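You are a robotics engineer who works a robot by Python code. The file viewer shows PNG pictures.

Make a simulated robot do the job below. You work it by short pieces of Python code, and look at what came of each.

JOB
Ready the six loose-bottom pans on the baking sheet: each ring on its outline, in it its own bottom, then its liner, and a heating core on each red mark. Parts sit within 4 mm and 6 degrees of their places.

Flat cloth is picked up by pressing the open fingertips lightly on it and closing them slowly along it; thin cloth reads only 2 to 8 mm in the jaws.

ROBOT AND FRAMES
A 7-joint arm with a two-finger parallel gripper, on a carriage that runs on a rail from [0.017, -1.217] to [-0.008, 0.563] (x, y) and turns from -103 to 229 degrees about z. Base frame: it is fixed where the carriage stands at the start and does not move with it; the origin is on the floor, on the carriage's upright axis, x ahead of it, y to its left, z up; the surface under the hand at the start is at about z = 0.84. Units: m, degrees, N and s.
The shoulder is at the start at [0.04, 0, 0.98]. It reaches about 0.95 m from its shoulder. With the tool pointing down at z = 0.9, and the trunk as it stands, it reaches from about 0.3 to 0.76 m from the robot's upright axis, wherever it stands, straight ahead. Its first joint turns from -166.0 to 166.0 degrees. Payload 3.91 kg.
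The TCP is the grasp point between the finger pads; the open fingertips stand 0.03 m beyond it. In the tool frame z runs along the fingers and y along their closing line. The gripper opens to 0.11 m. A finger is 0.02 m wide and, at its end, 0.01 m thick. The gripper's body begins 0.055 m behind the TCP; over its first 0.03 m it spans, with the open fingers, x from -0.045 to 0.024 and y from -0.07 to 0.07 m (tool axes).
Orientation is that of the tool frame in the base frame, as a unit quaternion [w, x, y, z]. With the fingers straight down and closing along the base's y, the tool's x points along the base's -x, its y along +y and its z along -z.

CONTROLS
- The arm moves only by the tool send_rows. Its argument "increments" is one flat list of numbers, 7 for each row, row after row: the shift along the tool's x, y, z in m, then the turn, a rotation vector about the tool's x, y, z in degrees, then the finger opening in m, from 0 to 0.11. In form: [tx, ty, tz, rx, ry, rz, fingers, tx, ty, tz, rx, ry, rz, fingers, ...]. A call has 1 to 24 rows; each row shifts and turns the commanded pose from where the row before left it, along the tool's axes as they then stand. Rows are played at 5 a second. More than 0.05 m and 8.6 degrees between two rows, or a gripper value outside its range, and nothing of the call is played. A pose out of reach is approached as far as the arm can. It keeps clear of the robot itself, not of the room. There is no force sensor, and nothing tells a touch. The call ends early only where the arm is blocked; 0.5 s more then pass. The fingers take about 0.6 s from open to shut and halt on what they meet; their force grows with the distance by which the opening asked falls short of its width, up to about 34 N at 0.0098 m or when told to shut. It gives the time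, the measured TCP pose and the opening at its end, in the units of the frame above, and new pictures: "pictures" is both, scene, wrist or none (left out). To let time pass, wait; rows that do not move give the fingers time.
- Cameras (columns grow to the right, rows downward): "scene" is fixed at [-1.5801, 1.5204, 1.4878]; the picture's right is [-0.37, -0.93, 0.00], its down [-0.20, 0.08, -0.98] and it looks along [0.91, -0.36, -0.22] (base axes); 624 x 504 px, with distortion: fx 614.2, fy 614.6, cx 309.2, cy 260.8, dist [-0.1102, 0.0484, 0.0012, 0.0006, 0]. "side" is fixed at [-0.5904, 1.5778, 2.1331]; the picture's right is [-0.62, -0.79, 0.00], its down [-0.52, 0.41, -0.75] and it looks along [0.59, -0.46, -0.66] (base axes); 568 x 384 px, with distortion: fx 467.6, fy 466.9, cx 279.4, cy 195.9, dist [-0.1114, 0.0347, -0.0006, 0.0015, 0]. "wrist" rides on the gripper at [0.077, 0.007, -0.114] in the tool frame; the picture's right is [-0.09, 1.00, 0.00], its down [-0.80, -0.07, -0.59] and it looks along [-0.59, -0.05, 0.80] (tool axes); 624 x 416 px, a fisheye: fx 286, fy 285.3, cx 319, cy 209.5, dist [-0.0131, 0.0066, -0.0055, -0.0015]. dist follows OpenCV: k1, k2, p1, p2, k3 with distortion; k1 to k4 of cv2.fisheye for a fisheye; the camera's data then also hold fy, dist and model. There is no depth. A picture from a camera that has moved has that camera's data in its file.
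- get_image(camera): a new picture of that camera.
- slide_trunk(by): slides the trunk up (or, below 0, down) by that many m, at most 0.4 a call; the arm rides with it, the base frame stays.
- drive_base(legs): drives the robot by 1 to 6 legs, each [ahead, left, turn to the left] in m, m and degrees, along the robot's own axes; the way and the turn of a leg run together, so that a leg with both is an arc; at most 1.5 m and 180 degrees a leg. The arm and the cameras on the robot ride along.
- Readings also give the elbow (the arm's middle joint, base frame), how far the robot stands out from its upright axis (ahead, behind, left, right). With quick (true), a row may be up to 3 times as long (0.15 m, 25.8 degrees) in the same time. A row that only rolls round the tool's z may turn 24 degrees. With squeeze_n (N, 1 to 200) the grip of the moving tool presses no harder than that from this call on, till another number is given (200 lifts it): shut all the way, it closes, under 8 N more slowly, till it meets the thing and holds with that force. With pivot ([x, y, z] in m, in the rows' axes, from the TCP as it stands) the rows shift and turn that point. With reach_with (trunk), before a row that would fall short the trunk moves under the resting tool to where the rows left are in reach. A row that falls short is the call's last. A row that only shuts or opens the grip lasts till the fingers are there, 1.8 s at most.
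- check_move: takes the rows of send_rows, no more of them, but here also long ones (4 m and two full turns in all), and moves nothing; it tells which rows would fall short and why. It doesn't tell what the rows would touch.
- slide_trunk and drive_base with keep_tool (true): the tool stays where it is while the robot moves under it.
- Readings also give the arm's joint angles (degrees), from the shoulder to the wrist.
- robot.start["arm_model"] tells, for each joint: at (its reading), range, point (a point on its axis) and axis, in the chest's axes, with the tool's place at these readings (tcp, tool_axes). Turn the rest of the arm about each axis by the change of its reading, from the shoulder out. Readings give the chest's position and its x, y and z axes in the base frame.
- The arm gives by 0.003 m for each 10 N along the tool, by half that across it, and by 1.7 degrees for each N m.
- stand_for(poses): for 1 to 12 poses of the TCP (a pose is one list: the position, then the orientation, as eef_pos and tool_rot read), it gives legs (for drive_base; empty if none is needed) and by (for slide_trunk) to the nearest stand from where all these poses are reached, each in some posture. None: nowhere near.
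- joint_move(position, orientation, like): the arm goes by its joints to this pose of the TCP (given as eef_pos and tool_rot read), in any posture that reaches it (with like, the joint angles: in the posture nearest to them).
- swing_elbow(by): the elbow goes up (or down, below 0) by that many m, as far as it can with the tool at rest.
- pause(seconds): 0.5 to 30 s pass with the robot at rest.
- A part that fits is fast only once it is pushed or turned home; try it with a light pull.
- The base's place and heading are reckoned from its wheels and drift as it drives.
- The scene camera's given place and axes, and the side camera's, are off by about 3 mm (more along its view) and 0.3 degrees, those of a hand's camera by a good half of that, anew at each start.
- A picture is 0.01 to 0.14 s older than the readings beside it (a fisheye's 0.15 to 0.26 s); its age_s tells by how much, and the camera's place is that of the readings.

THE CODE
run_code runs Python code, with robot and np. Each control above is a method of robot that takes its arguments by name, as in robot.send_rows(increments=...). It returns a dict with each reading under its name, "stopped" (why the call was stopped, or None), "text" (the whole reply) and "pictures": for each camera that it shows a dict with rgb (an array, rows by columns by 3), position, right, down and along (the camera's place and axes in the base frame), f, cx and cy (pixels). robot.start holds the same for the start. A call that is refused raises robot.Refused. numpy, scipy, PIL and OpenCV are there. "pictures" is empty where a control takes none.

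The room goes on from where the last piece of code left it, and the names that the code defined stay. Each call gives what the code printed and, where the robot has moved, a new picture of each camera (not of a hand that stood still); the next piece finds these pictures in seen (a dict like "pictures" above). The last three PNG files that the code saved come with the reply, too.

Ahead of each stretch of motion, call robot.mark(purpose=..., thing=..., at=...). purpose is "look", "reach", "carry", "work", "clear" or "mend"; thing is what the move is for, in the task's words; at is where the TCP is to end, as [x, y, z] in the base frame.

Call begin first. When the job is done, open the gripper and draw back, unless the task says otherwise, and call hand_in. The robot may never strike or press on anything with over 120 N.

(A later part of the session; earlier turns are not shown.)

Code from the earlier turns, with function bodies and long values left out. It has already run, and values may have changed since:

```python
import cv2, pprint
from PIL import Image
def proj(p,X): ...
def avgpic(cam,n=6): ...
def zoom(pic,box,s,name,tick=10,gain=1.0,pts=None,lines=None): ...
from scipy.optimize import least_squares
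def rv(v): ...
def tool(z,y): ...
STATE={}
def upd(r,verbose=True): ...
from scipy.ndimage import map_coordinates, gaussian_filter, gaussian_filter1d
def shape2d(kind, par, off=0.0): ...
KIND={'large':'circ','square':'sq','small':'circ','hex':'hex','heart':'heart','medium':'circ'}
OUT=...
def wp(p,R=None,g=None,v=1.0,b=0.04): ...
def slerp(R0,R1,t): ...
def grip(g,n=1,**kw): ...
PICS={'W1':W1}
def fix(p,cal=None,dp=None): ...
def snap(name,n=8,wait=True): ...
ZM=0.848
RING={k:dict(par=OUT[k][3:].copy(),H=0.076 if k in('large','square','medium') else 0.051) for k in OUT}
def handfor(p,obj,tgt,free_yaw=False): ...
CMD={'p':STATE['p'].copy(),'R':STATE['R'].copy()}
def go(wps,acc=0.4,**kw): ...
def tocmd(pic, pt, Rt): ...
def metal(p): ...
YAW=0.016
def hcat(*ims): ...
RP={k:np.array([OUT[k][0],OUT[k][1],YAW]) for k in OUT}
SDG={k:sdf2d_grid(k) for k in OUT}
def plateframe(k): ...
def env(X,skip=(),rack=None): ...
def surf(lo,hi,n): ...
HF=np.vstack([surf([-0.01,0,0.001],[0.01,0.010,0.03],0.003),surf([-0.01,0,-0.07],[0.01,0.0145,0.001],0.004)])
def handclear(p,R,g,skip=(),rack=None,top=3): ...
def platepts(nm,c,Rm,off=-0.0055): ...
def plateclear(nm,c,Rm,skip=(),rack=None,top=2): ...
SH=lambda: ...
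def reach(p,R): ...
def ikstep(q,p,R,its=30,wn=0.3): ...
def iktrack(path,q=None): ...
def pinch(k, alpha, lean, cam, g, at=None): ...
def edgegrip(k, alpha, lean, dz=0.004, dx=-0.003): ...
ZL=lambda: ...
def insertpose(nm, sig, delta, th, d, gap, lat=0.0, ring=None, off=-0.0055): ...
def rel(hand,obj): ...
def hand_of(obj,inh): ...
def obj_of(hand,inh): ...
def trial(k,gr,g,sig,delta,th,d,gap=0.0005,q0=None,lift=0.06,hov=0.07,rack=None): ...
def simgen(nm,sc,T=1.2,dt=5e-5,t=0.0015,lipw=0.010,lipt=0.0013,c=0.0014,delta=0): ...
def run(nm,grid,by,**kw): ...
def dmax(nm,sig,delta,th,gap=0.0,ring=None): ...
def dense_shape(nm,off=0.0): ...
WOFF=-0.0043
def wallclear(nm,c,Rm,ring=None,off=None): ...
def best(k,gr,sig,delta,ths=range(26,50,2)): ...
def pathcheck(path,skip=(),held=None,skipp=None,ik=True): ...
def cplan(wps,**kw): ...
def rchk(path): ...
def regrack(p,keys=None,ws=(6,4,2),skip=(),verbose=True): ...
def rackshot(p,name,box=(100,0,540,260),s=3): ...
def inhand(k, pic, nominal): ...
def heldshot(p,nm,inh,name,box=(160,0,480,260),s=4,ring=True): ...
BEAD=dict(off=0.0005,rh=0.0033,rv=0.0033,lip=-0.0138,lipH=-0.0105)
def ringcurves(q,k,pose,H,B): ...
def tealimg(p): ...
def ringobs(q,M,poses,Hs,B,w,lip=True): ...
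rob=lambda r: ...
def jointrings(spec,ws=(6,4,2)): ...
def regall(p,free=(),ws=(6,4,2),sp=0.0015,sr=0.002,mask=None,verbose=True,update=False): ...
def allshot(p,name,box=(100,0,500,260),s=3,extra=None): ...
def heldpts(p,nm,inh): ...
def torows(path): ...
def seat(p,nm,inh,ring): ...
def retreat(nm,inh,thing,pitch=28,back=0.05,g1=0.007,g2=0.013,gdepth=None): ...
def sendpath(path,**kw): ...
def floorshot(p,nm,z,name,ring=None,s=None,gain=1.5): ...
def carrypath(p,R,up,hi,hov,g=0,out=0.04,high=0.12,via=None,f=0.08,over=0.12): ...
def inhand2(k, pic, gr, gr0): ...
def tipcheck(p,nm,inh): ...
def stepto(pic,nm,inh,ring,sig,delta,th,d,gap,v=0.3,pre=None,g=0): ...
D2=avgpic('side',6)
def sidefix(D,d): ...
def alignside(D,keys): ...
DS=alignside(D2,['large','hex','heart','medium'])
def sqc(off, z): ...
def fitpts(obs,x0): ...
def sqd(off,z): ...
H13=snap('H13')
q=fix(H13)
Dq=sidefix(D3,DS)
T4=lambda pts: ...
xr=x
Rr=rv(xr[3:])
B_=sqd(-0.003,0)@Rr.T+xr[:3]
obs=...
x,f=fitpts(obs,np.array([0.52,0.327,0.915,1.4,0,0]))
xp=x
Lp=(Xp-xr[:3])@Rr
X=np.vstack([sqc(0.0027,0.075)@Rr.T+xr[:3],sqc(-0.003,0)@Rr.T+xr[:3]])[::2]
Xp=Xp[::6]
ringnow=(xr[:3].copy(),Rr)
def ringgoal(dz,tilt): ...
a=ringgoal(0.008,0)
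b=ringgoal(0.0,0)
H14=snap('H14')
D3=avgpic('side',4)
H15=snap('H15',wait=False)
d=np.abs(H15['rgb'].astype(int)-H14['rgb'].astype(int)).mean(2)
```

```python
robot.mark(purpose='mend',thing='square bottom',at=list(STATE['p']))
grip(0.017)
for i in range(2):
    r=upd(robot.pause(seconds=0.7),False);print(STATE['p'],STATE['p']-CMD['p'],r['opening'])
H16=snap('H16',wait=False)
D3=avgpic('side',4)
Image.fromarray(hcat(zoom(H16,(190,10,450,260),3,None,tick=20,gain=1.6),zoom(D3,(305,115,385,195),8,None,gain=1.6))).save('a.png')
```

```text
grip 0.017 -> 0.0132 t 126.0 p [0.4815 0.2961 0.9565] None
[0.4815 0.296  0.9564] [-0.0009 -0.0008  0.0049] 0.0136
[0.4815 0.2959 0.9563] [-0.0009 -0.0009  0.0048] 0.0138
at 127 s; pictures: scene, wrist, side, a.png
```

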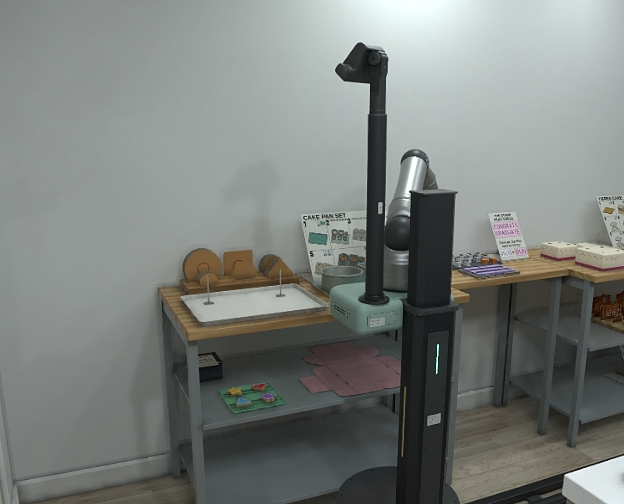

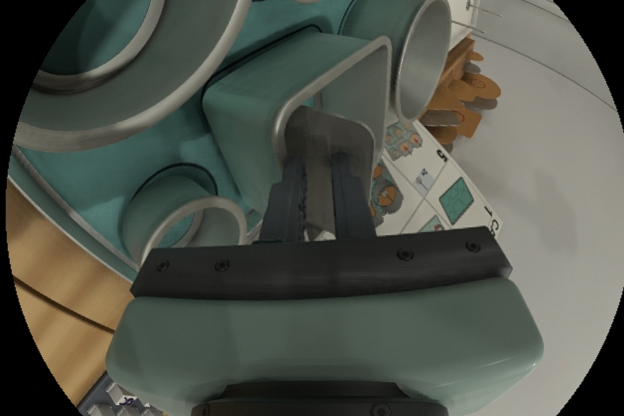

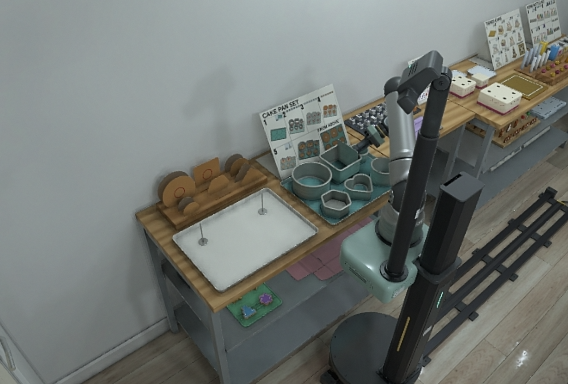

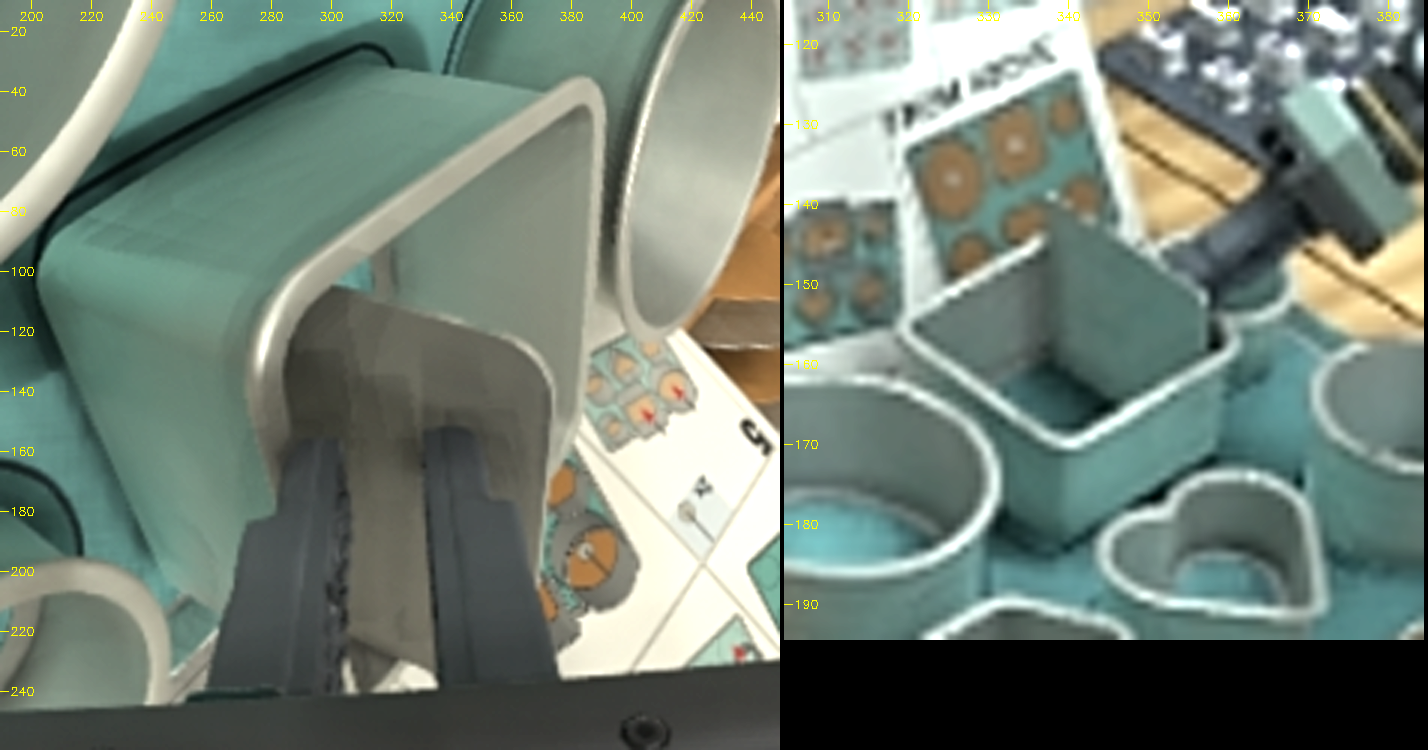

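```python
def simfall(nm,th,d,mm,gap=None,T=0.35,dt=4e-5,t=0.002,lipw=0.0105,lipt=0.0012,c=0.0012,rot=0):
    th=np.radians(np.array(th,float));S=len(th);x=np.array(d,float);mm=np.array(mm,float)[:,None];gap=np.zeros(S) if gap is None else np.array(gap,float)
    P2,_=shape2d(KIND[nm],RING[nm]['par'],WOFF-c);sh=0.012 if nm=='heart' else 0;P2=P2+[sh,0];G=gaussian_filter(SDG[nm],1.0)
    if rot: P2=P2[:,::-1].copy();G=G.T.copy()
    P2=P2[P2[:,1]>=-1e-6]
    if nm=='heart': P2=P2[(P2[:,0]<sh)|(P2[:,1]>0.008)]
    N=len(P2);Rt=-P2[:,0].min();Rb=P2[:,0].max();I=((Rt+Rb)/2)**2/(3 if nm=='square' else 4);GX=np.gradient(G,0.0005,axis=0)
    z=lipt+gap+Rb*np.sin(th)+t/2*np.cos(th);vx=np.zeros(S);vz=np.zeros(S);w=np.zeros(S)
    U=np.r_[P2[:,0],P2[:,0]][None];V=np.r_[P2[:,1],P2[:,1]][None];Wn=np.r_[np.full(N,-t/2),np.full(N,t/2)][None];iv=np.broadcast_to((V+0.11)/0.0005,(S,2*N))
    k=2e5;cd=600;vmax=np.zeros(S)
    for it in range(int(T/dt)):
        cs=np.cos(th)[:,None];sn=np.sin(th)[:,None]
        rx=U*cs+Wn*sn;rz=-U*sn+Wn*cs;px=x[:,None]+rx;pz=z[:,None]+rz;ux=vx[:,None]+w[:,None]*rz;uz=vz[:,None]-w[:,None]*rx
        co=[(px-sh+0.11)/0.0005,iv];dw=map_coordinates(G,co,order=1)-WOFF;nr=map_coordinates(GX,co,order=0);Fx=0;Fz=0;M=0
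        dl=dw+lipw;onl=(dl>0)&(pz<lipt);side=onl&(dl<lipt-pz)
        vmax=np.maximum(vmax,np.where((dl>0)&(pz<lipt+0.001),-uz,0).max(1))
        for dd,nx,nz,mu in((dw,-nr,0,mm),(np.where(onl&~side,lipt-pz,-pz),0,1,np.where(onl,mm,0.9)),(np.where(side,dl,-1),-nr,0,mm)):
            act=dd>0
            if not act.any(): continue
            nc=np.maximum(act.sum(1,keepdims=True),2)/2
            vn=ux*nx+uz*nz;fn=np.where(act,np.maximum(k*dd-cd*vn*np.minimum(1,dd/5e-5),0),0)/nc
            tx=ux-vn*nx;tz=uz-vn*nz;sp=np.sqrt(np.maximum(ux*ux+uz*uz-vn*vn,0))+1e-9;ft=np.minimum(mu*fn/sp,1500/nc)
            fx=fn*nx-ft*tx;fz=fn*nz-ft*tz;Fx=Fx+fx.sum(1);Fz=Fz+fz.sum(1);M=M+(fx*rz-fz*rx).sum(1)
        vx=vx+Fx*dt;vz=vz+(Fz-9.81)*dt;w=w+M/I*dt;x=x+vx*dt;z=z+vz*dt;th=th+w*dt
    return np.degrees(th),vmax
def falls(nm,cases,**kw):
    rows=[(a,b*1e-3,m,g*1e-3) for a,b,g in cases for m in(0.3,0.5,0.8)];o=simfall(nm,*zip(*rows),**kw)
    for i in range(0,len(rows),3): print(nm,'th,d,gap',cases[i//3],'v',o[1][i:i+3].round(2),'end',o[0][i:i+3].round())
falls('hex',[(31,4.4,0)],rot=1)
falls('square',[(37,12.5,0),(21,4.5,0),(31,2,0),(37,5.5,0)])
falls('large',[(31,6.5,0),(31,4,0),(19,4,0),(25,1,0)])
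falls('medium',[(44,7.3,0),(35,3,0),(26,4.5,0),(1,0,80),(20,0,65)])
falls('small',[(42,5.5,0),(42,2,0),(31,4.5,0),(1,0,58)])
falls('heart',[(34,4.5,0),(34,1,0),(28,4,0)],lipw=0.0078)
```

```text
hex th,d,gap (31, 4.4, 0) v [1.3  1.3  0.82] end [-0. -0. -0.]
square th,d,gap (37, 12.5, 0) v [1.34 1.25 1.1 ] end [-0. -0. -0.]
square th,d,gap (21, 4.5, 0) v [1.14 1.14 1.14] end [-0. -0. -0.]
square th,d,gap (31, 2, 0) v [1.2  1.01 0.1 ] end [-0. -0. 16.]
square th,d,gap (37, 5.5, 0) v [1.46 1.03 0.13] end [-0. -0. 16.]
large th,d,gap (31, 6.5, 0) v [1.53 1.39 0.79] end [-0. -0. -0.]
large th,d,gap (31, 4, 0) v [1.54 1.15 0.68] end [-0. -0.  0.]
large th,d,gap (19, 4, 0) v [1.22 1.23 1.23] end [-0. -0. -0.]
large th,d,gap (25, 1, 0) v [1.28 1.09 0.68] end [-0. -0. -0.]
medium th,d,gap (44, 7.3, 0) v [1.45 1.15 1.41] end [-0. -0. -0.]
medium th,d,gap (35, 3, 0) v [1.32 0.95 0.1 ] end [-0. -0. 17.]
medium th,d,gap (26, 4.5, 0) v [1.16 1.16 1.15] end [-0. -0. -0.]
medium th,d,gap (1, 0, 80) v [2.1 2.1 2.1] end [-0. -0. -0.]
medium th,d,gap (20, 0, 65) v [1.99 1.66 1.13] end [-0. -0. -0.]
small th,d,gap (42, 5.5, 0) v [1.21 1.   0.52] end [-0. -0. -0.]
small th,d,gap (42, 2, 0) v [1.15 0.85 0.07] end [-0. -0. 24.]
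small th,d,gap (31, 4.5, 0) v [1.07 1.08 1.07] end [-0. -0. -0.]
small th,d,gap (1, 0, 58) v [1.77 1.77 1.77] end [0. 0. 0.]
heart th,d,gap (34, 4.5, 0) v [1.35 0.95 0.86] end [0. 0. 0.]
heart th,d,gap (34, 1, 0) v [0.12 0.11 0.09] end [25. 25. 25.]
heart th,d,gap (28, 4, 0) v [1.24 1.24 0.58] end [0. 0. 0.]
at 127 s; pictures: none, as the robot has not moved
```

```python
for g_ in (0.011,0.006):
    grip(g_);r=upd(robot.pause(seconds=0.5),False);print(STATE['p']-CMD['p'],r['opening'])
H17=snap('H17',wait=False)
D3=avgpic('side',4)
Image.fromarray(hcat(zoom(H17,(190,10,450,260),3,None,tick=20,gain=1.6),zoom(D3,(305,115,385,195),8,None,gain=1.6))).save('a.png')
```

```text
grip 0.011 -> 0.0099 t 128.1 p [0.4828 0.2951 0.9571] None
[ 0.0004 -0.0017  0.0055] 0.01
grip 0.006 -> 0.0046 t 129.4 p [0.4846 0.2941 0.9559] None
[ 0.0022 -0.0029  0.0044] 0.0046
at 130 s; pictures: scene, wrist, side, a.png
```

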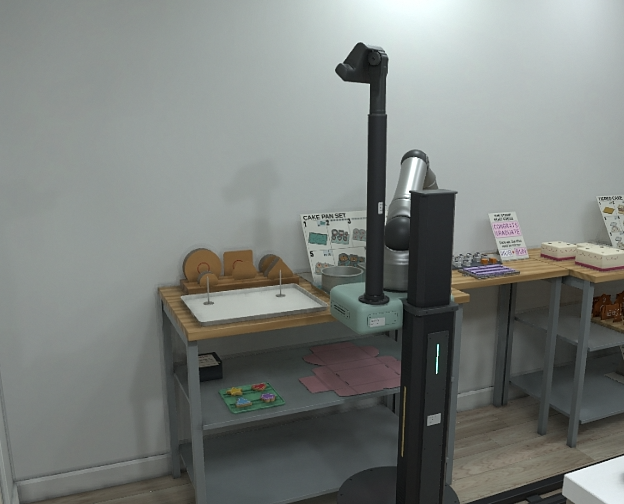

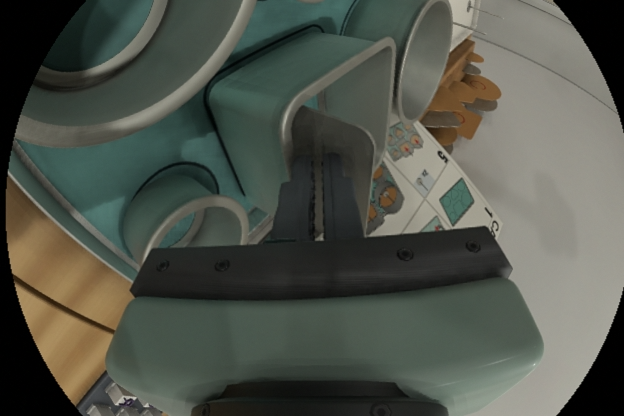

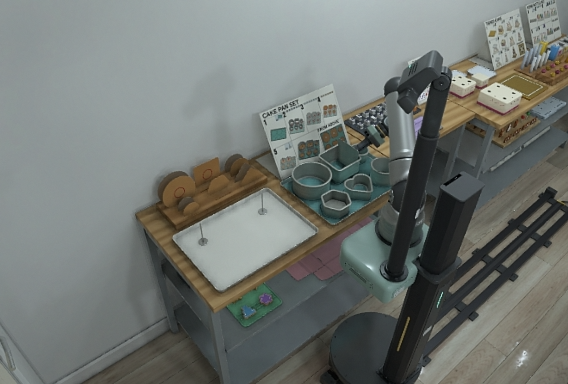

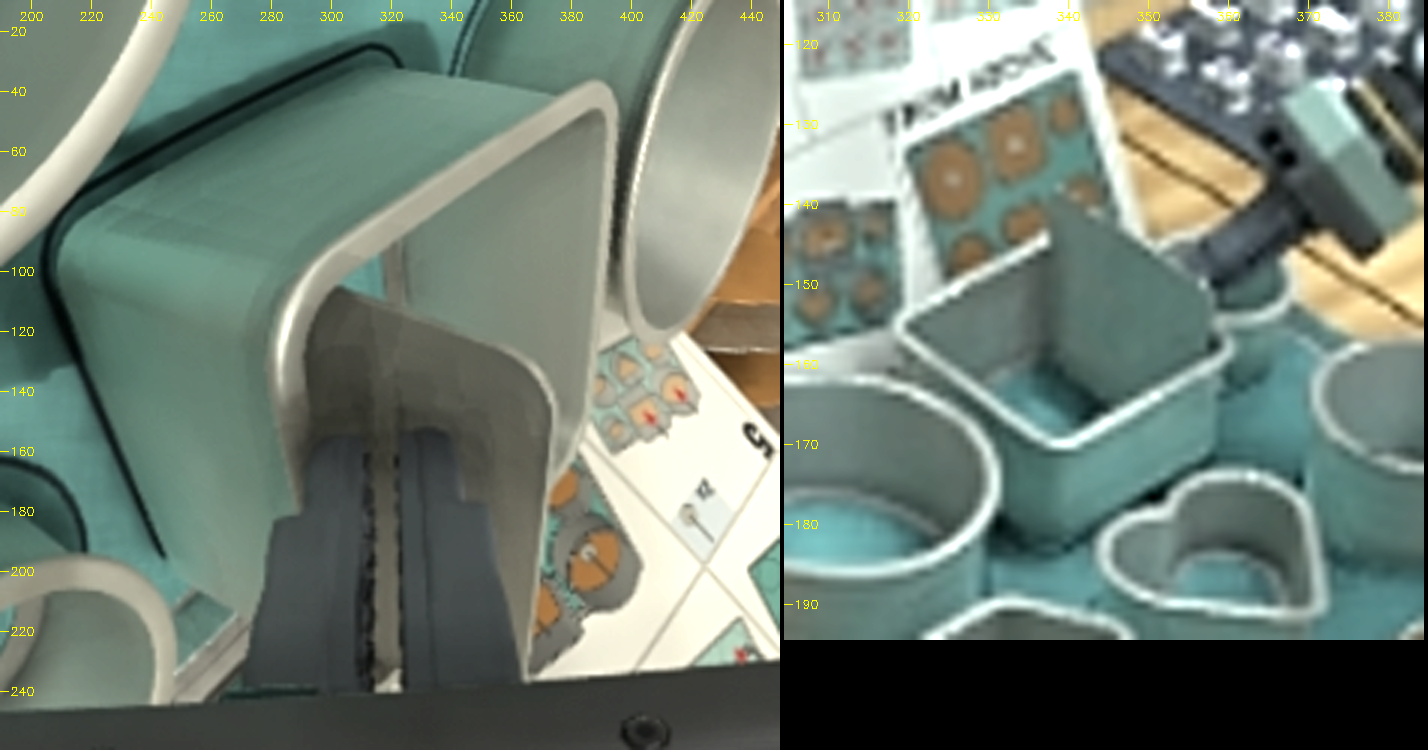

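```python
sqmask=np.ones((416,624),np.uint8);cv2.fillPoly(sqmask,[np.array([[200,90],[315,25],[400,30],[395,170],[370,245],[250,245]],np.int32)],0)
def regnosq(p):
    global RP
    sv=RP['square'].copy();RP['square']=np.array([5,5,0.]);regall(p,mask=sqmask>0);RP['square']=sv
regnosq(H17);q=fix(H17);Dq=sidefix(D3,DS)
zoom(H17,(195,20,405,245),6,'a.png',tick=10,gain=1.7);
T3=lambda pts:[(190+(a+0.5)/3-0.5,10+(b+0.5)/3-0.5) for a,b in pts]
```

```text
cam [-0.87 -1.18 -1.   -0.12  0.2  -0.02] outline pts 43 med 0.38
   [('large', 0.2, -0.2, -0.0), ('square', 4478.8, 4624.2, -0.9)]
at 130 s; pictures: a.png
```

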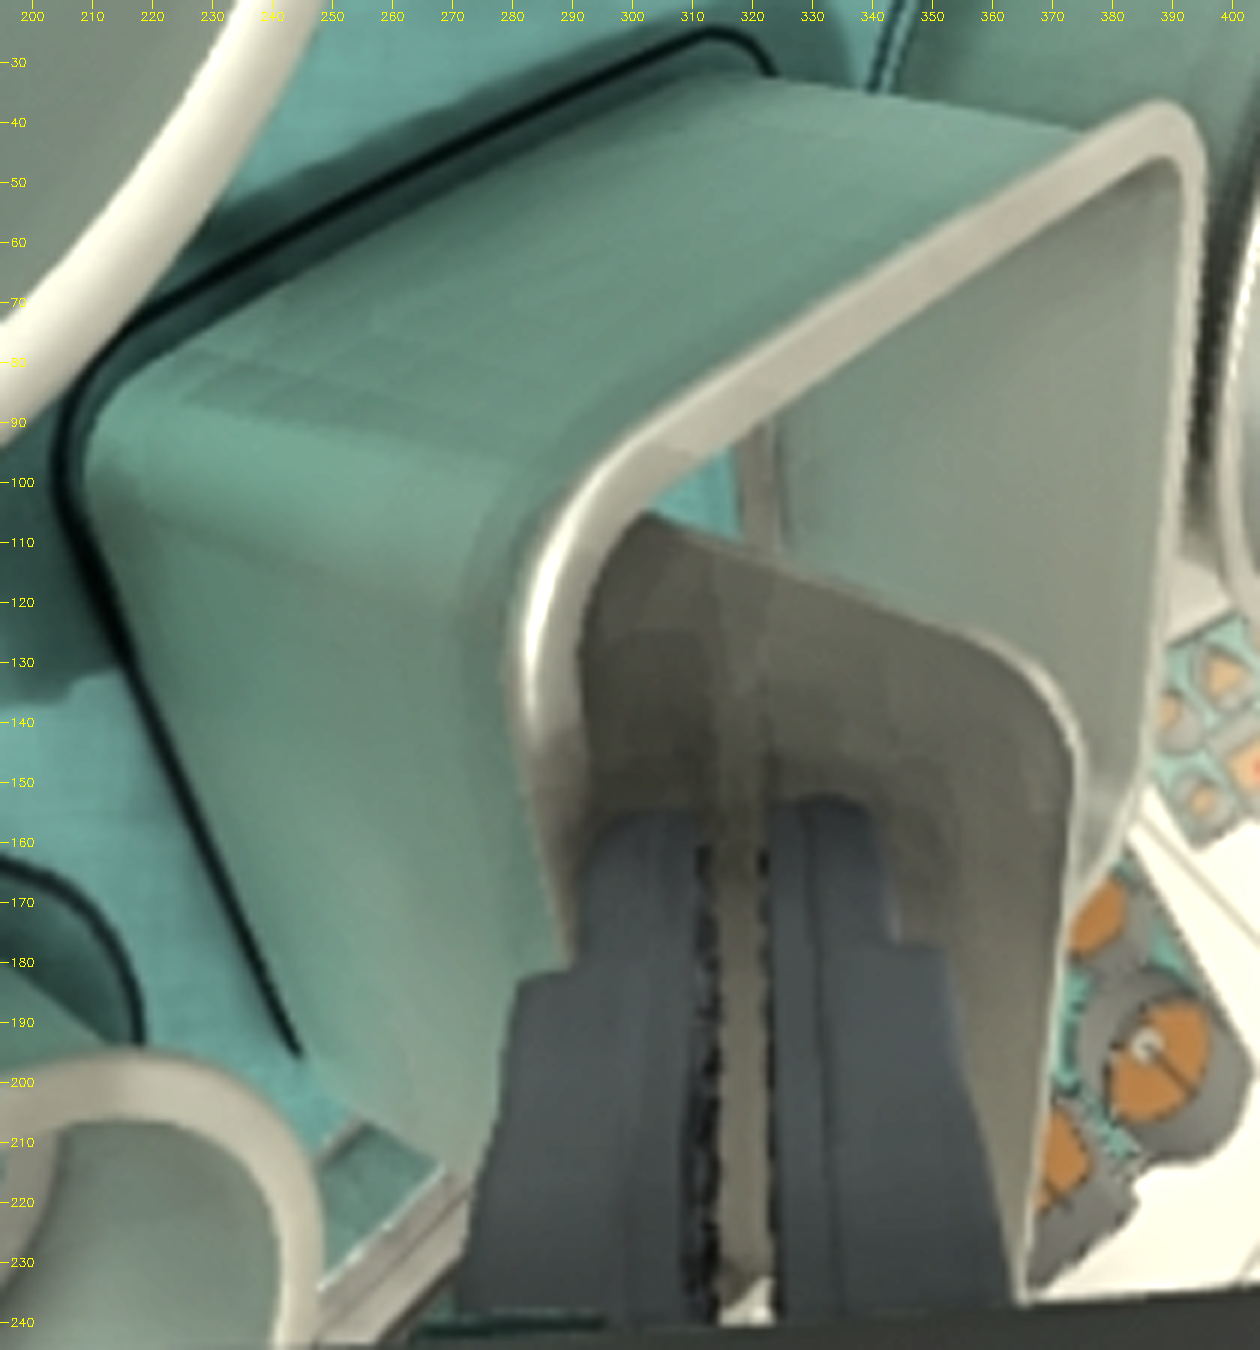

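```python
T6=lambda pts:[(195+(a+0.5)/6-0.5,20+(b+0.5)/6-0.5) for a,b in pts]
obs=[(q,sqd(0.0025,0.0755),T6([(1160,100),(1000,190),(800,315),(640,422),(1207,180),(1190,420),(1145,800)])),
(q,sqd(-0.0043,0.0755),T6([(1160,157),(1000,258),(800,390),(660,498),(600,570),(580,660),(1182,200)])),
(q,sqd(-0.003,0),T6([(720,76),(600,130),(400,243),(200,352),(100,410),(84,470),(130,630),(290,1020)])),
(q,sqd(-0.0148,0.001),T6([(731,460),(740,525)]))]
x,f=fitpts(obs,np.array([0.522,0.373,0.843,-0.02,0,0.016]));xr=x;Rr=rv(xr[3:]);print('ring',xr[:3],np.degrees(xr[3:]),f.round(1));B_=sqd(-0.003,0)@Rr.T+xr[:3];print('lowest',B_[B_[:,2].argmin()],'highest foot',B_[B_[:,2].argmax()])
pp=T6([(660,517),(800,565),(950,622),(1020,660),(1070,720),(1080,790),(1068,950),(1045,1150),(1026,1290)])
for dx in(-0.0012,0,0.0012):
    def res(u):
        Rm=Rr@rv(np.array([u[2],0,0]))@rv(np.array([0,0,u[3]]));c=xr[:3]+Rr@np.array([dx,u[0],u[1]]);uv=proj(q,sqd(-0.0055,0)@Rm.T+c)
        return np.r_[np.linalg.norm(uv[None]-np.array(pp)[:,None],axis=2).min(1),u[3]/0.01]
    s=least_squares(res,[-0.054,0.058,1.55,0],x_scale=[0.003,0.003,0.03,0.01]);u=s.x
    print('dx',dx,'centre',u[:2],'angle %.1f spin %.1f'%tuple(np.degrees(u[2:])),'low edge y,z',u[:2]-0.0624*np.array([np.cos(u[2]),np.sin(u[2])]),s.fun.round(1))
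F=np.vstack([HF+[0,0.0023,0],(HF+[0,0.0023,0])*[1,-1,1]]);L=(q['t']+F@q['R'].T-xr[:3])@Rr;print('finger max y',L[L[:,1].argmax()],'min z',L[L[:,2].argmin()])
```

```text
ring [0.5227 0.3708 0.8453] [-3.2642 -2.0123 -0.3425] [1.3 0.7 1.1 1.5 1.4 0.  0.9 0.  1.1 0.2 0.9 0.  0.  0.4 1.5 2.4 3.9 3.  0.6 0.  0.4 0.  1.3 1.1]
lowest [0.4675 0.4347 0.8398] highest foot [0.578  0.3068 0.8509]
dx -0.0012 centre [-0.0529  0.0561] angle 90.1 spin -1.0 low edge y,z [-0.0528 -0.0063] [ 0.4  0.2  1.   0.2  1.   0.3  0.3  0.5  1.3 -1.7]
dx 0 centre [-0.0514  0.0554] angle 90.2 spin -0.9 low edge y,z [-0.0512 -0.007 ] [ 0.4  0.2  1.1  0.1  1.   0.4  0.4  0.5  1.3 -1.7]
dx 0.0012 centre [-0.0498  0.0548] angle 90.4 spin -1.0 low edge y,z [-0.0494 -0.0076] [ 0.4  0.2  1.   0.1  1.   0.4  0.4  0.5  1.3 -1.7]
finger max y [-0.038  -0.0516  0.0973] min z [-0.0384 -0.0666  0.0779]
at 130 s; pictures: none, as the robot has not moved
```

```python
import inspect
H18=snap('H18',wait=False)
S18=avgpic('scene',8);D18=avgpic('side',8)
zoom(H18,(0,0,624,416),2,'a.png',tick=50)
u=proj(S18,[0.52,0.37,0.9]);print(u);u=u.astype(int)
a=zoom(S18,(u[0]-60,u[1]-50,u[0]+60,u[1]+40),6,None,tick=20)
u=proj(D18,[0.52,0.37,0.9]);print(u);u=u.astype(int)
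b=zoom(D18,(u[0]-60,u[1]-50,u[0]+60,u[1]+40),6,None,tick=20)
Image.fromarray(np.hstack([a,b])).save('b.png')
print(STATE['p'],STATE['open'])
```

```text
[379.9685 273.9209]
[339.4892 161.4769]
[0.4846 0.2939 0.9559] 0.0046
at 130 s; pictures: a.png, b.png
```

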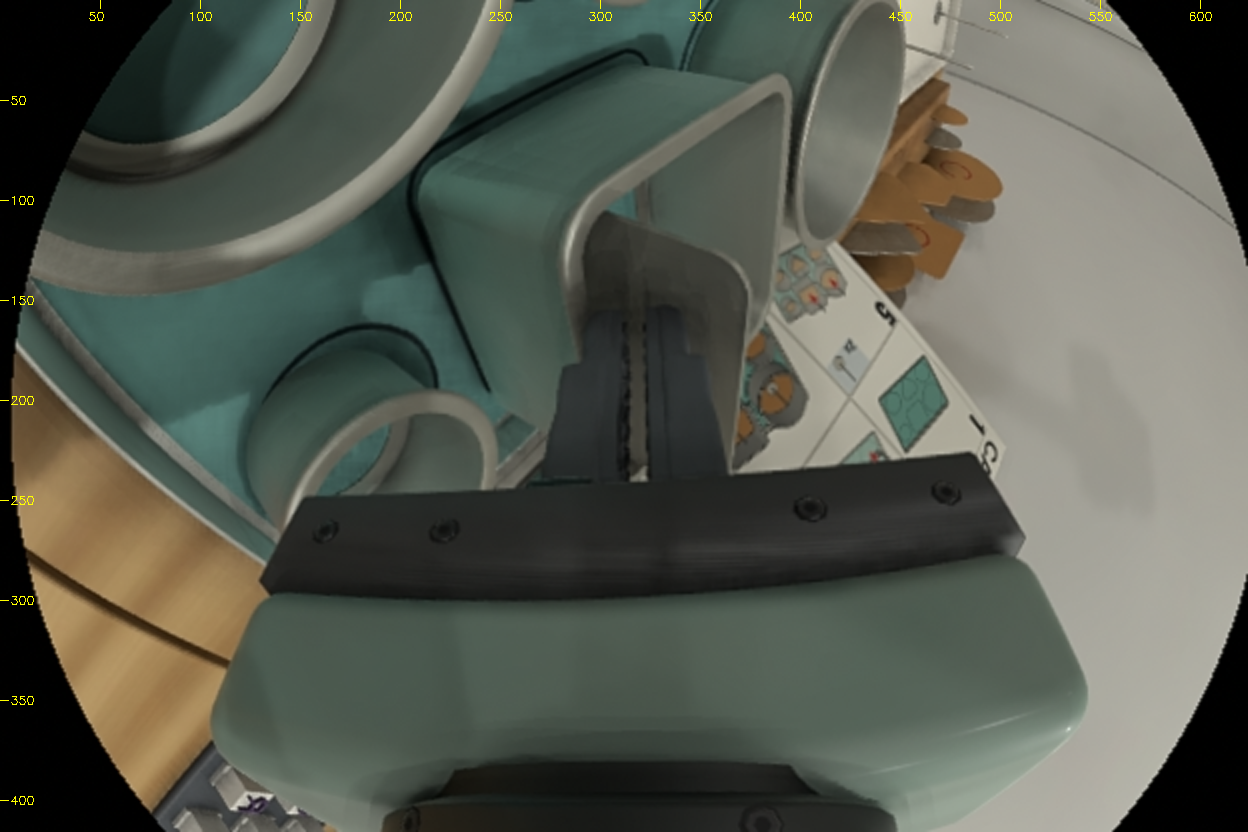

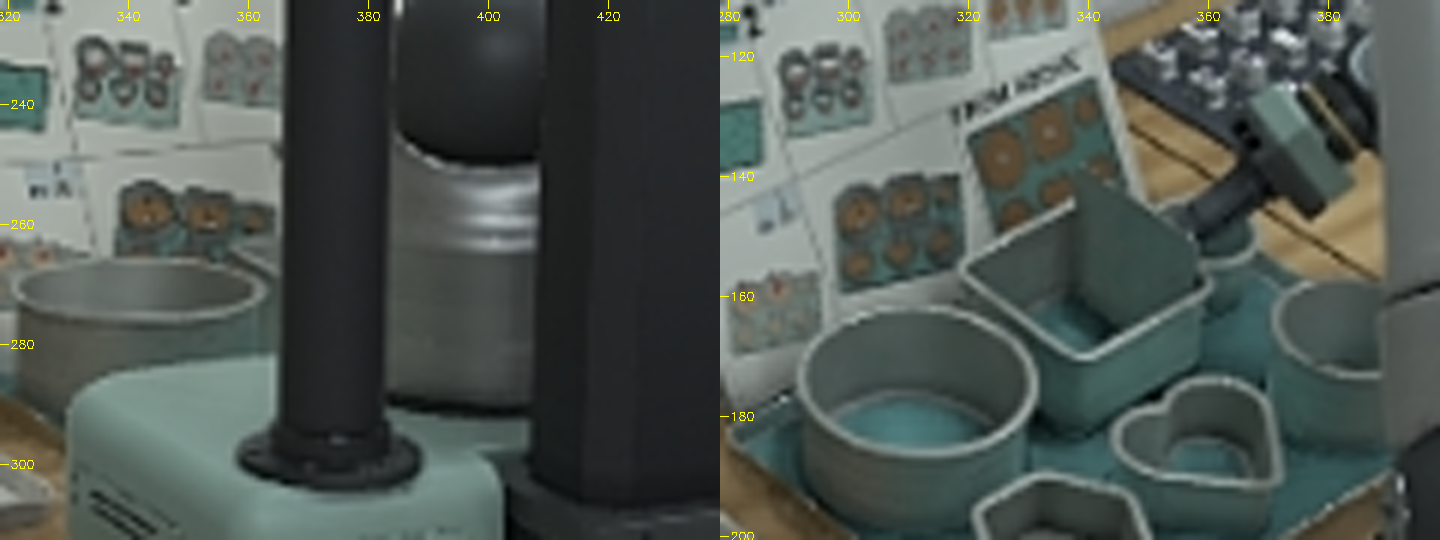

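```python
a=zoom(PICS['H11'],(150,0,500,260),2.5,None,tick=50,gain=1.3);b=zoom(PICS['H12'],(150,0,500,260),2.5,None,tick=50,gain=1.3)
Image.fromarray(np.hstack([a,b])).save('a.png')
a=zoom(PICS['H13'],(150,0,500,260),2.5,None,tick=50,gain=1.3);b=zoom(PICS['H16'],(150,0,500,260),2.5,None,tick=50,gain=1.3)
Image.fromarray(np.hstack([a,b])).save('b.png')
a=zoom(D2,(280,90,400,200),6,None,tick=20,gain=1.3);b=zoom(D3,(280,90,400,200),6,None,tick=20,gain=1.3)
Image.fromarray(np.hstack([a,b])).save('c.png')
for k in ['H11','H12','H13']: print(k,PICS[k]['tR'][:,2], np.degrees(np.arcsin(-PICS[k]['tR'][2,2])))
```

```text
H11 [ 0.2796  0.7397 -0.6121] 37.73842650108718
H12 [ 0.2932  0.3896 -0.8731] 60.81687621083085
H13 [ 0.3078  0.609  -0.731 ] 46.97330276645832
at 130 s; pictures: a.png, b.png, c.png
```

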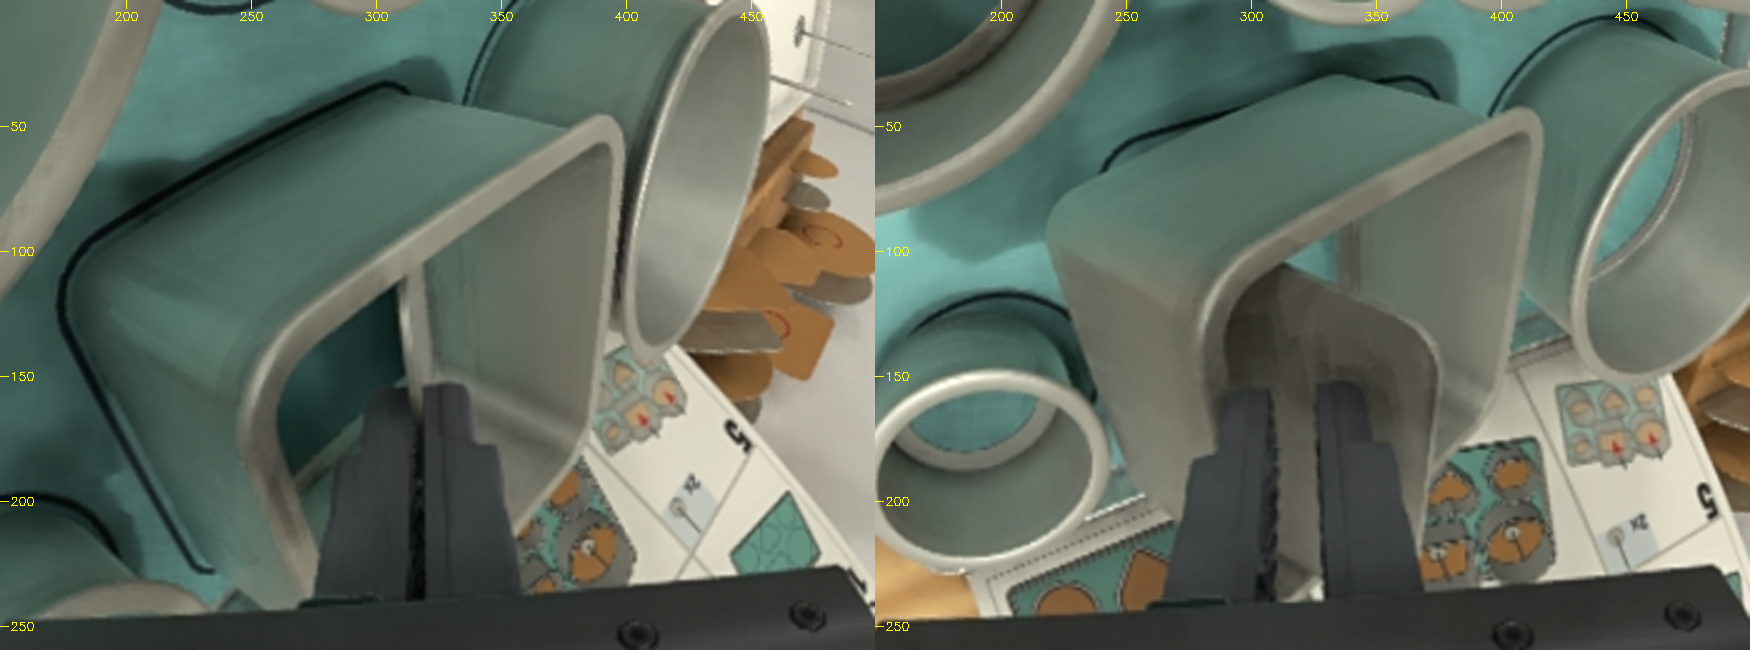

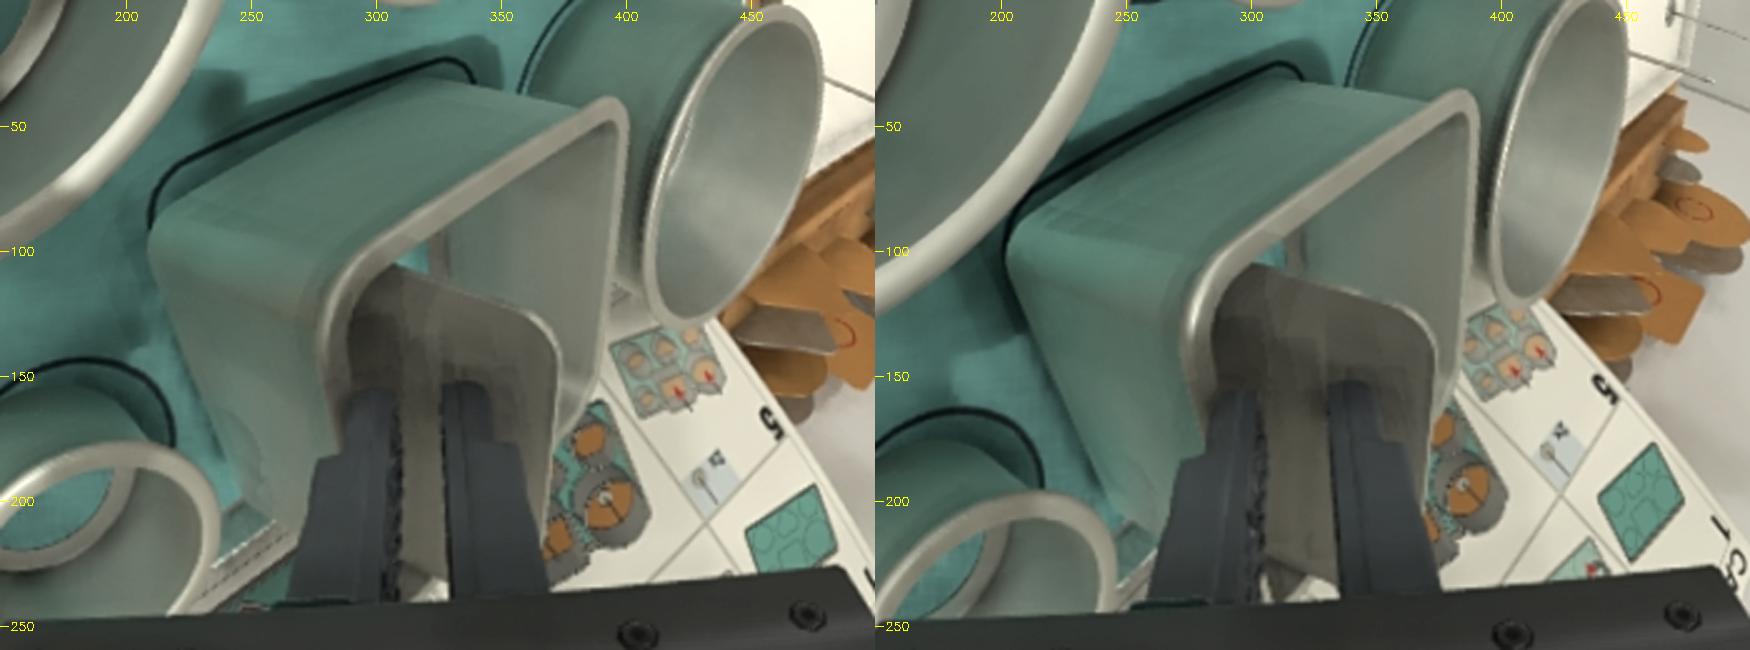

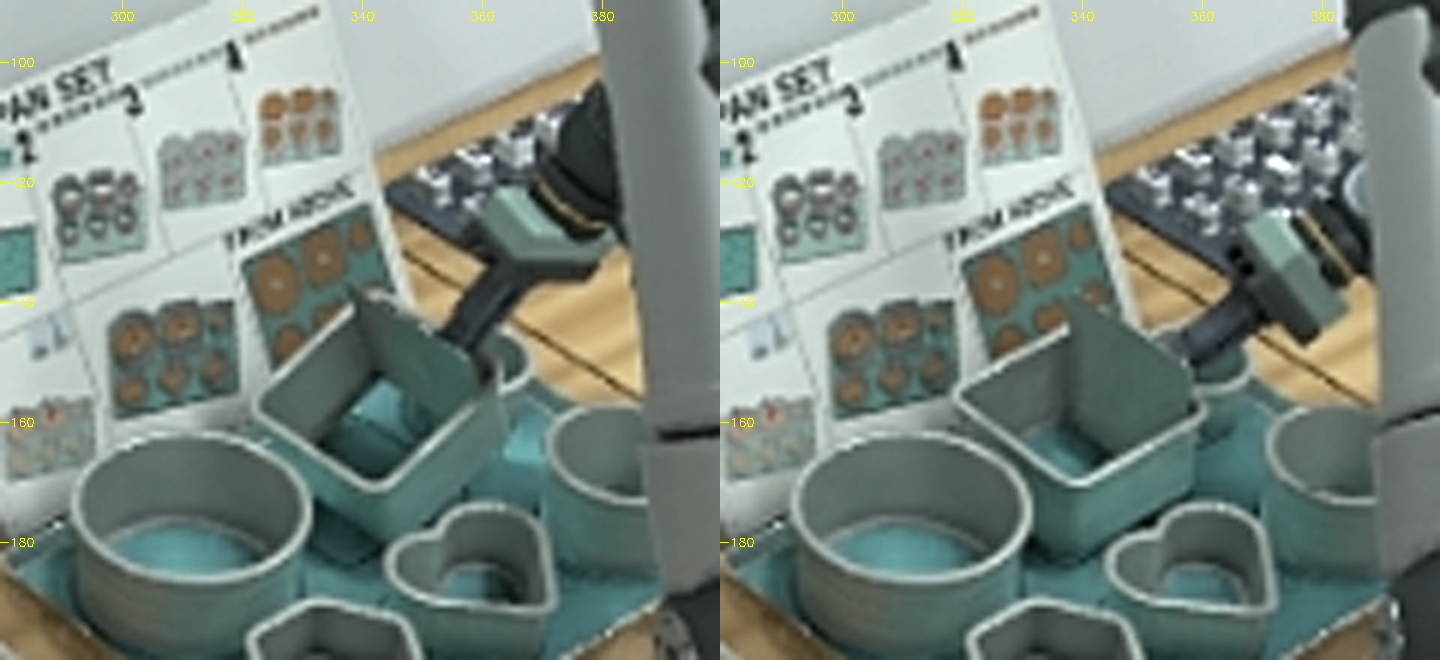

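```python
tipof=lambda p,R:p+R[:,2]*0.03
tcp=lambda t,R:np.array(t,float)-R[:,2]*0.03
p0,R0=STATE['p'].copy(),STATE['R'].copy();t0=tipof(p0,R0)
Rs=tool([0,np.sin(np.radians(12)),-np.cos(np.radians(12))],[0,1,0])
w=[wp(p0,R0,0.0,v=0.08,b=0.002),wp(tcp(t0+[-0.002,-0.014,0.008],R0),R0,0.0,v=0.15,b=0.004),wp(tcp(t0+[0,-0.032,0.024],R0),R0,0.0,v=0.4,b=0.01),
   wp(tcp([0.512,0.283,0.992],slerp(R0,Rs,0.55)),slerp(R0,Rs,0.55),0.008,v=0.8,b=0.015),wp(tcp([0.528,0.299,0.984],Rs),Rs,0.018,v=0.6)]
path=cplan(w);print(len(path),rchk(path),reach(w[-1]['p'],Rs))
for a in path: print(np.round(tipof(a['p'],a['R']),4),round(a['g'],4))
```

```text
14 every row is in reach 0.5920358499226805
[0.4915 0.3184 0.9328] 0.006
[0.4929 0.3166 0.9357] 0.0022
[0.4933 0.3126 0.9391] 0.0
[0.4925 0.3067 0.9425] 0.0
[0.4921 0.2982 0.9484] 0.0
[0.4944 0.2843 0.9619] 0.0003
[0.4992 0.2838 0.9701] 0.0024
[0.5043 0.2837 0.9786] 0.0046
[0.5094 0.2833 0.9873] 0.0068
[0.514  0.2851 0.9908] 0.0093
[0.5181 0.2893 0.9886] 0.0118
[0.5222 0.2933 0.9866] 0.0144
[0.5261 0.2972 0.9848] 0.0168
[0.528 0.299 0.984] 0.018
at 130 s; pictures: scene, wrist, side
```

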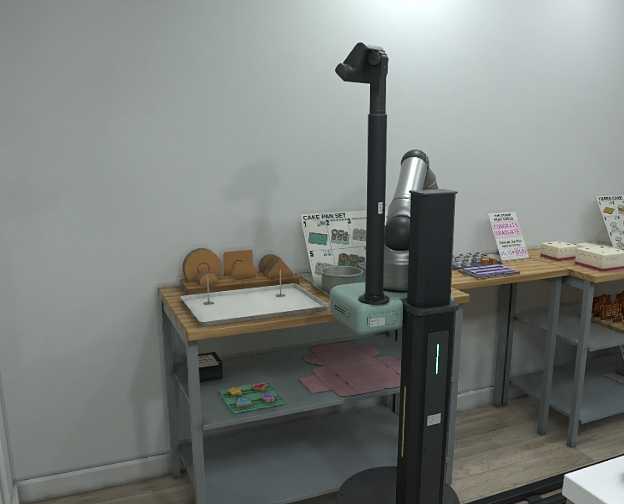

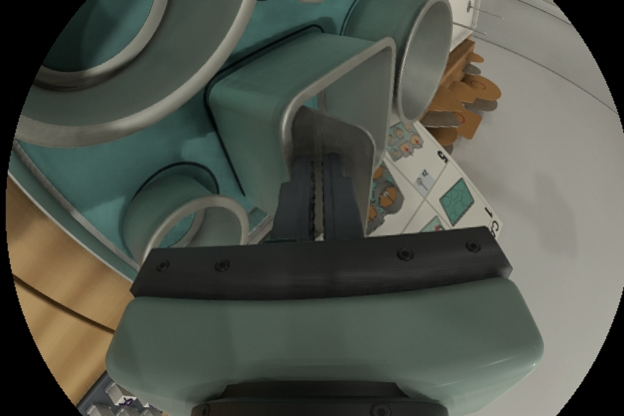

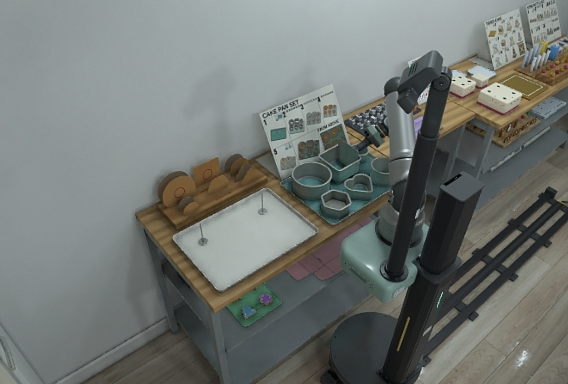

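```python
robot.mark(purpose='mend',thing='square bottom stuck upright in its ring',at=list(w[-1]['p']))
r=sendpath(path)
H19=snap('H19');D19=avgpic('side',8)
zoom(H19,(100,0,540,260),3,'a.png',tick=20,gain=1.3)
zoom(D19,(280,100,400,200),7,'b.png',tick=20,gain=1.3);
```

```text
rows 13 t 133.0 p [0.5291 0.2923 1.0133] err mm [ 1.1 -0.5 -0. ] deg [-0.18  0.09  0.24] open 0.0181 q [12.5, 45.1, -31.2, 86.0, 34.4, 65.8, -54.5]
at 133 s; pictures: scene, wrist, side, a.png, b.png
```

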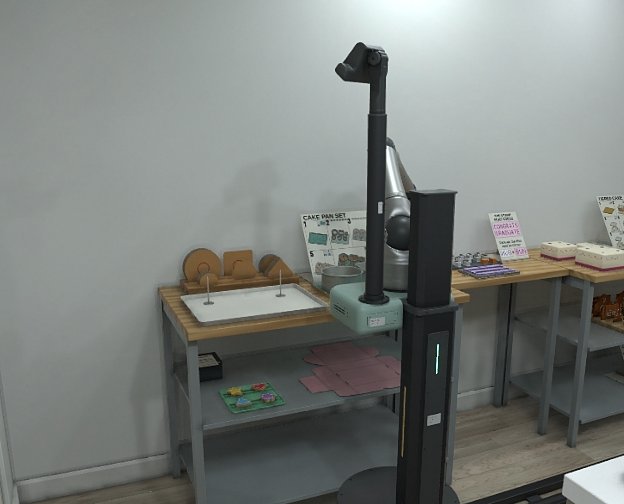

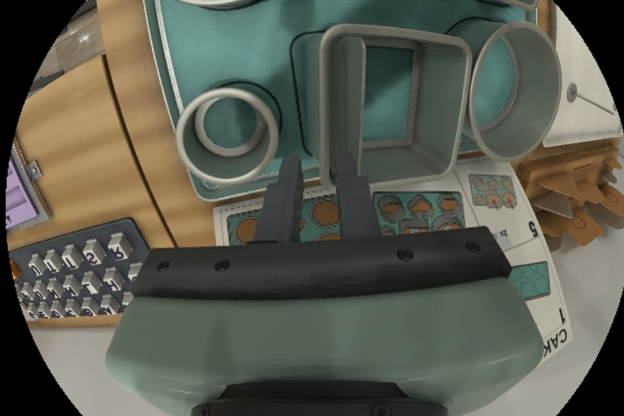

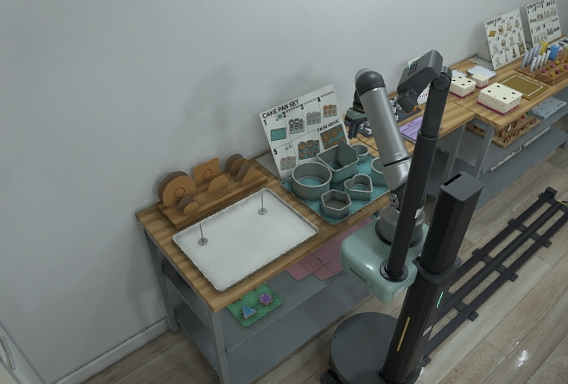

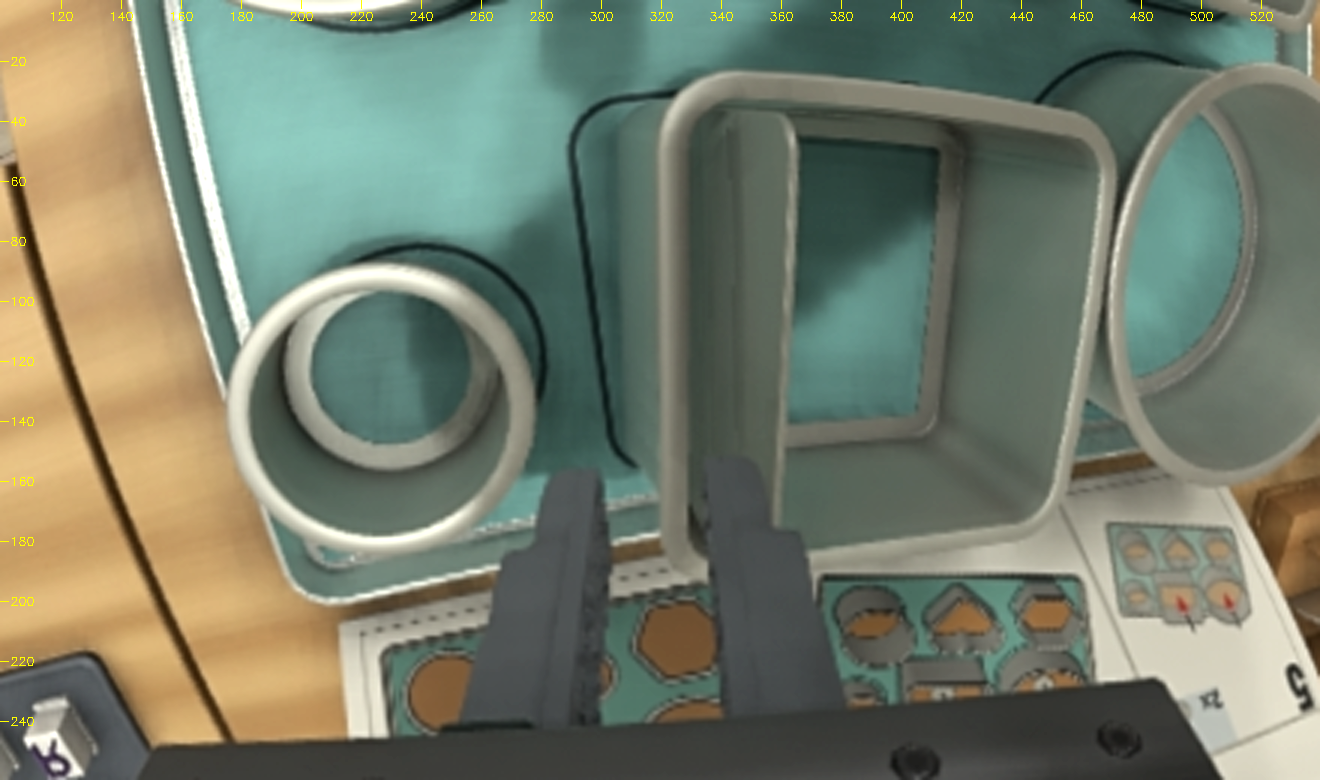

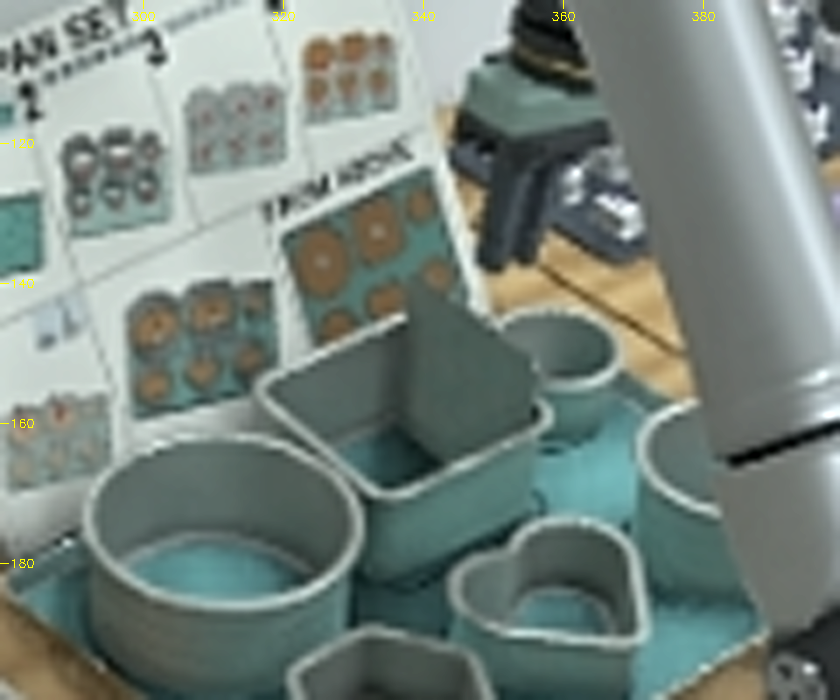

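```python
print(RING['square'],BEAD,ZL())
zoom(H19,(280,10,480,200),6,'a.png',tick=10,gain=1.5);
```

```text
{'par': array([0.0679, 0.0178]), 'H': 0.07475444022794415} {'off': -0.0008343545373587942, 'rh': 0.003526204374025578, 'rv': 0.0011999158829557848, 'lip': -0.014792523757764643, 'lipH': -0.012120826324352798} 0.8421379857091487
at 133 s; pictures: a.png
```

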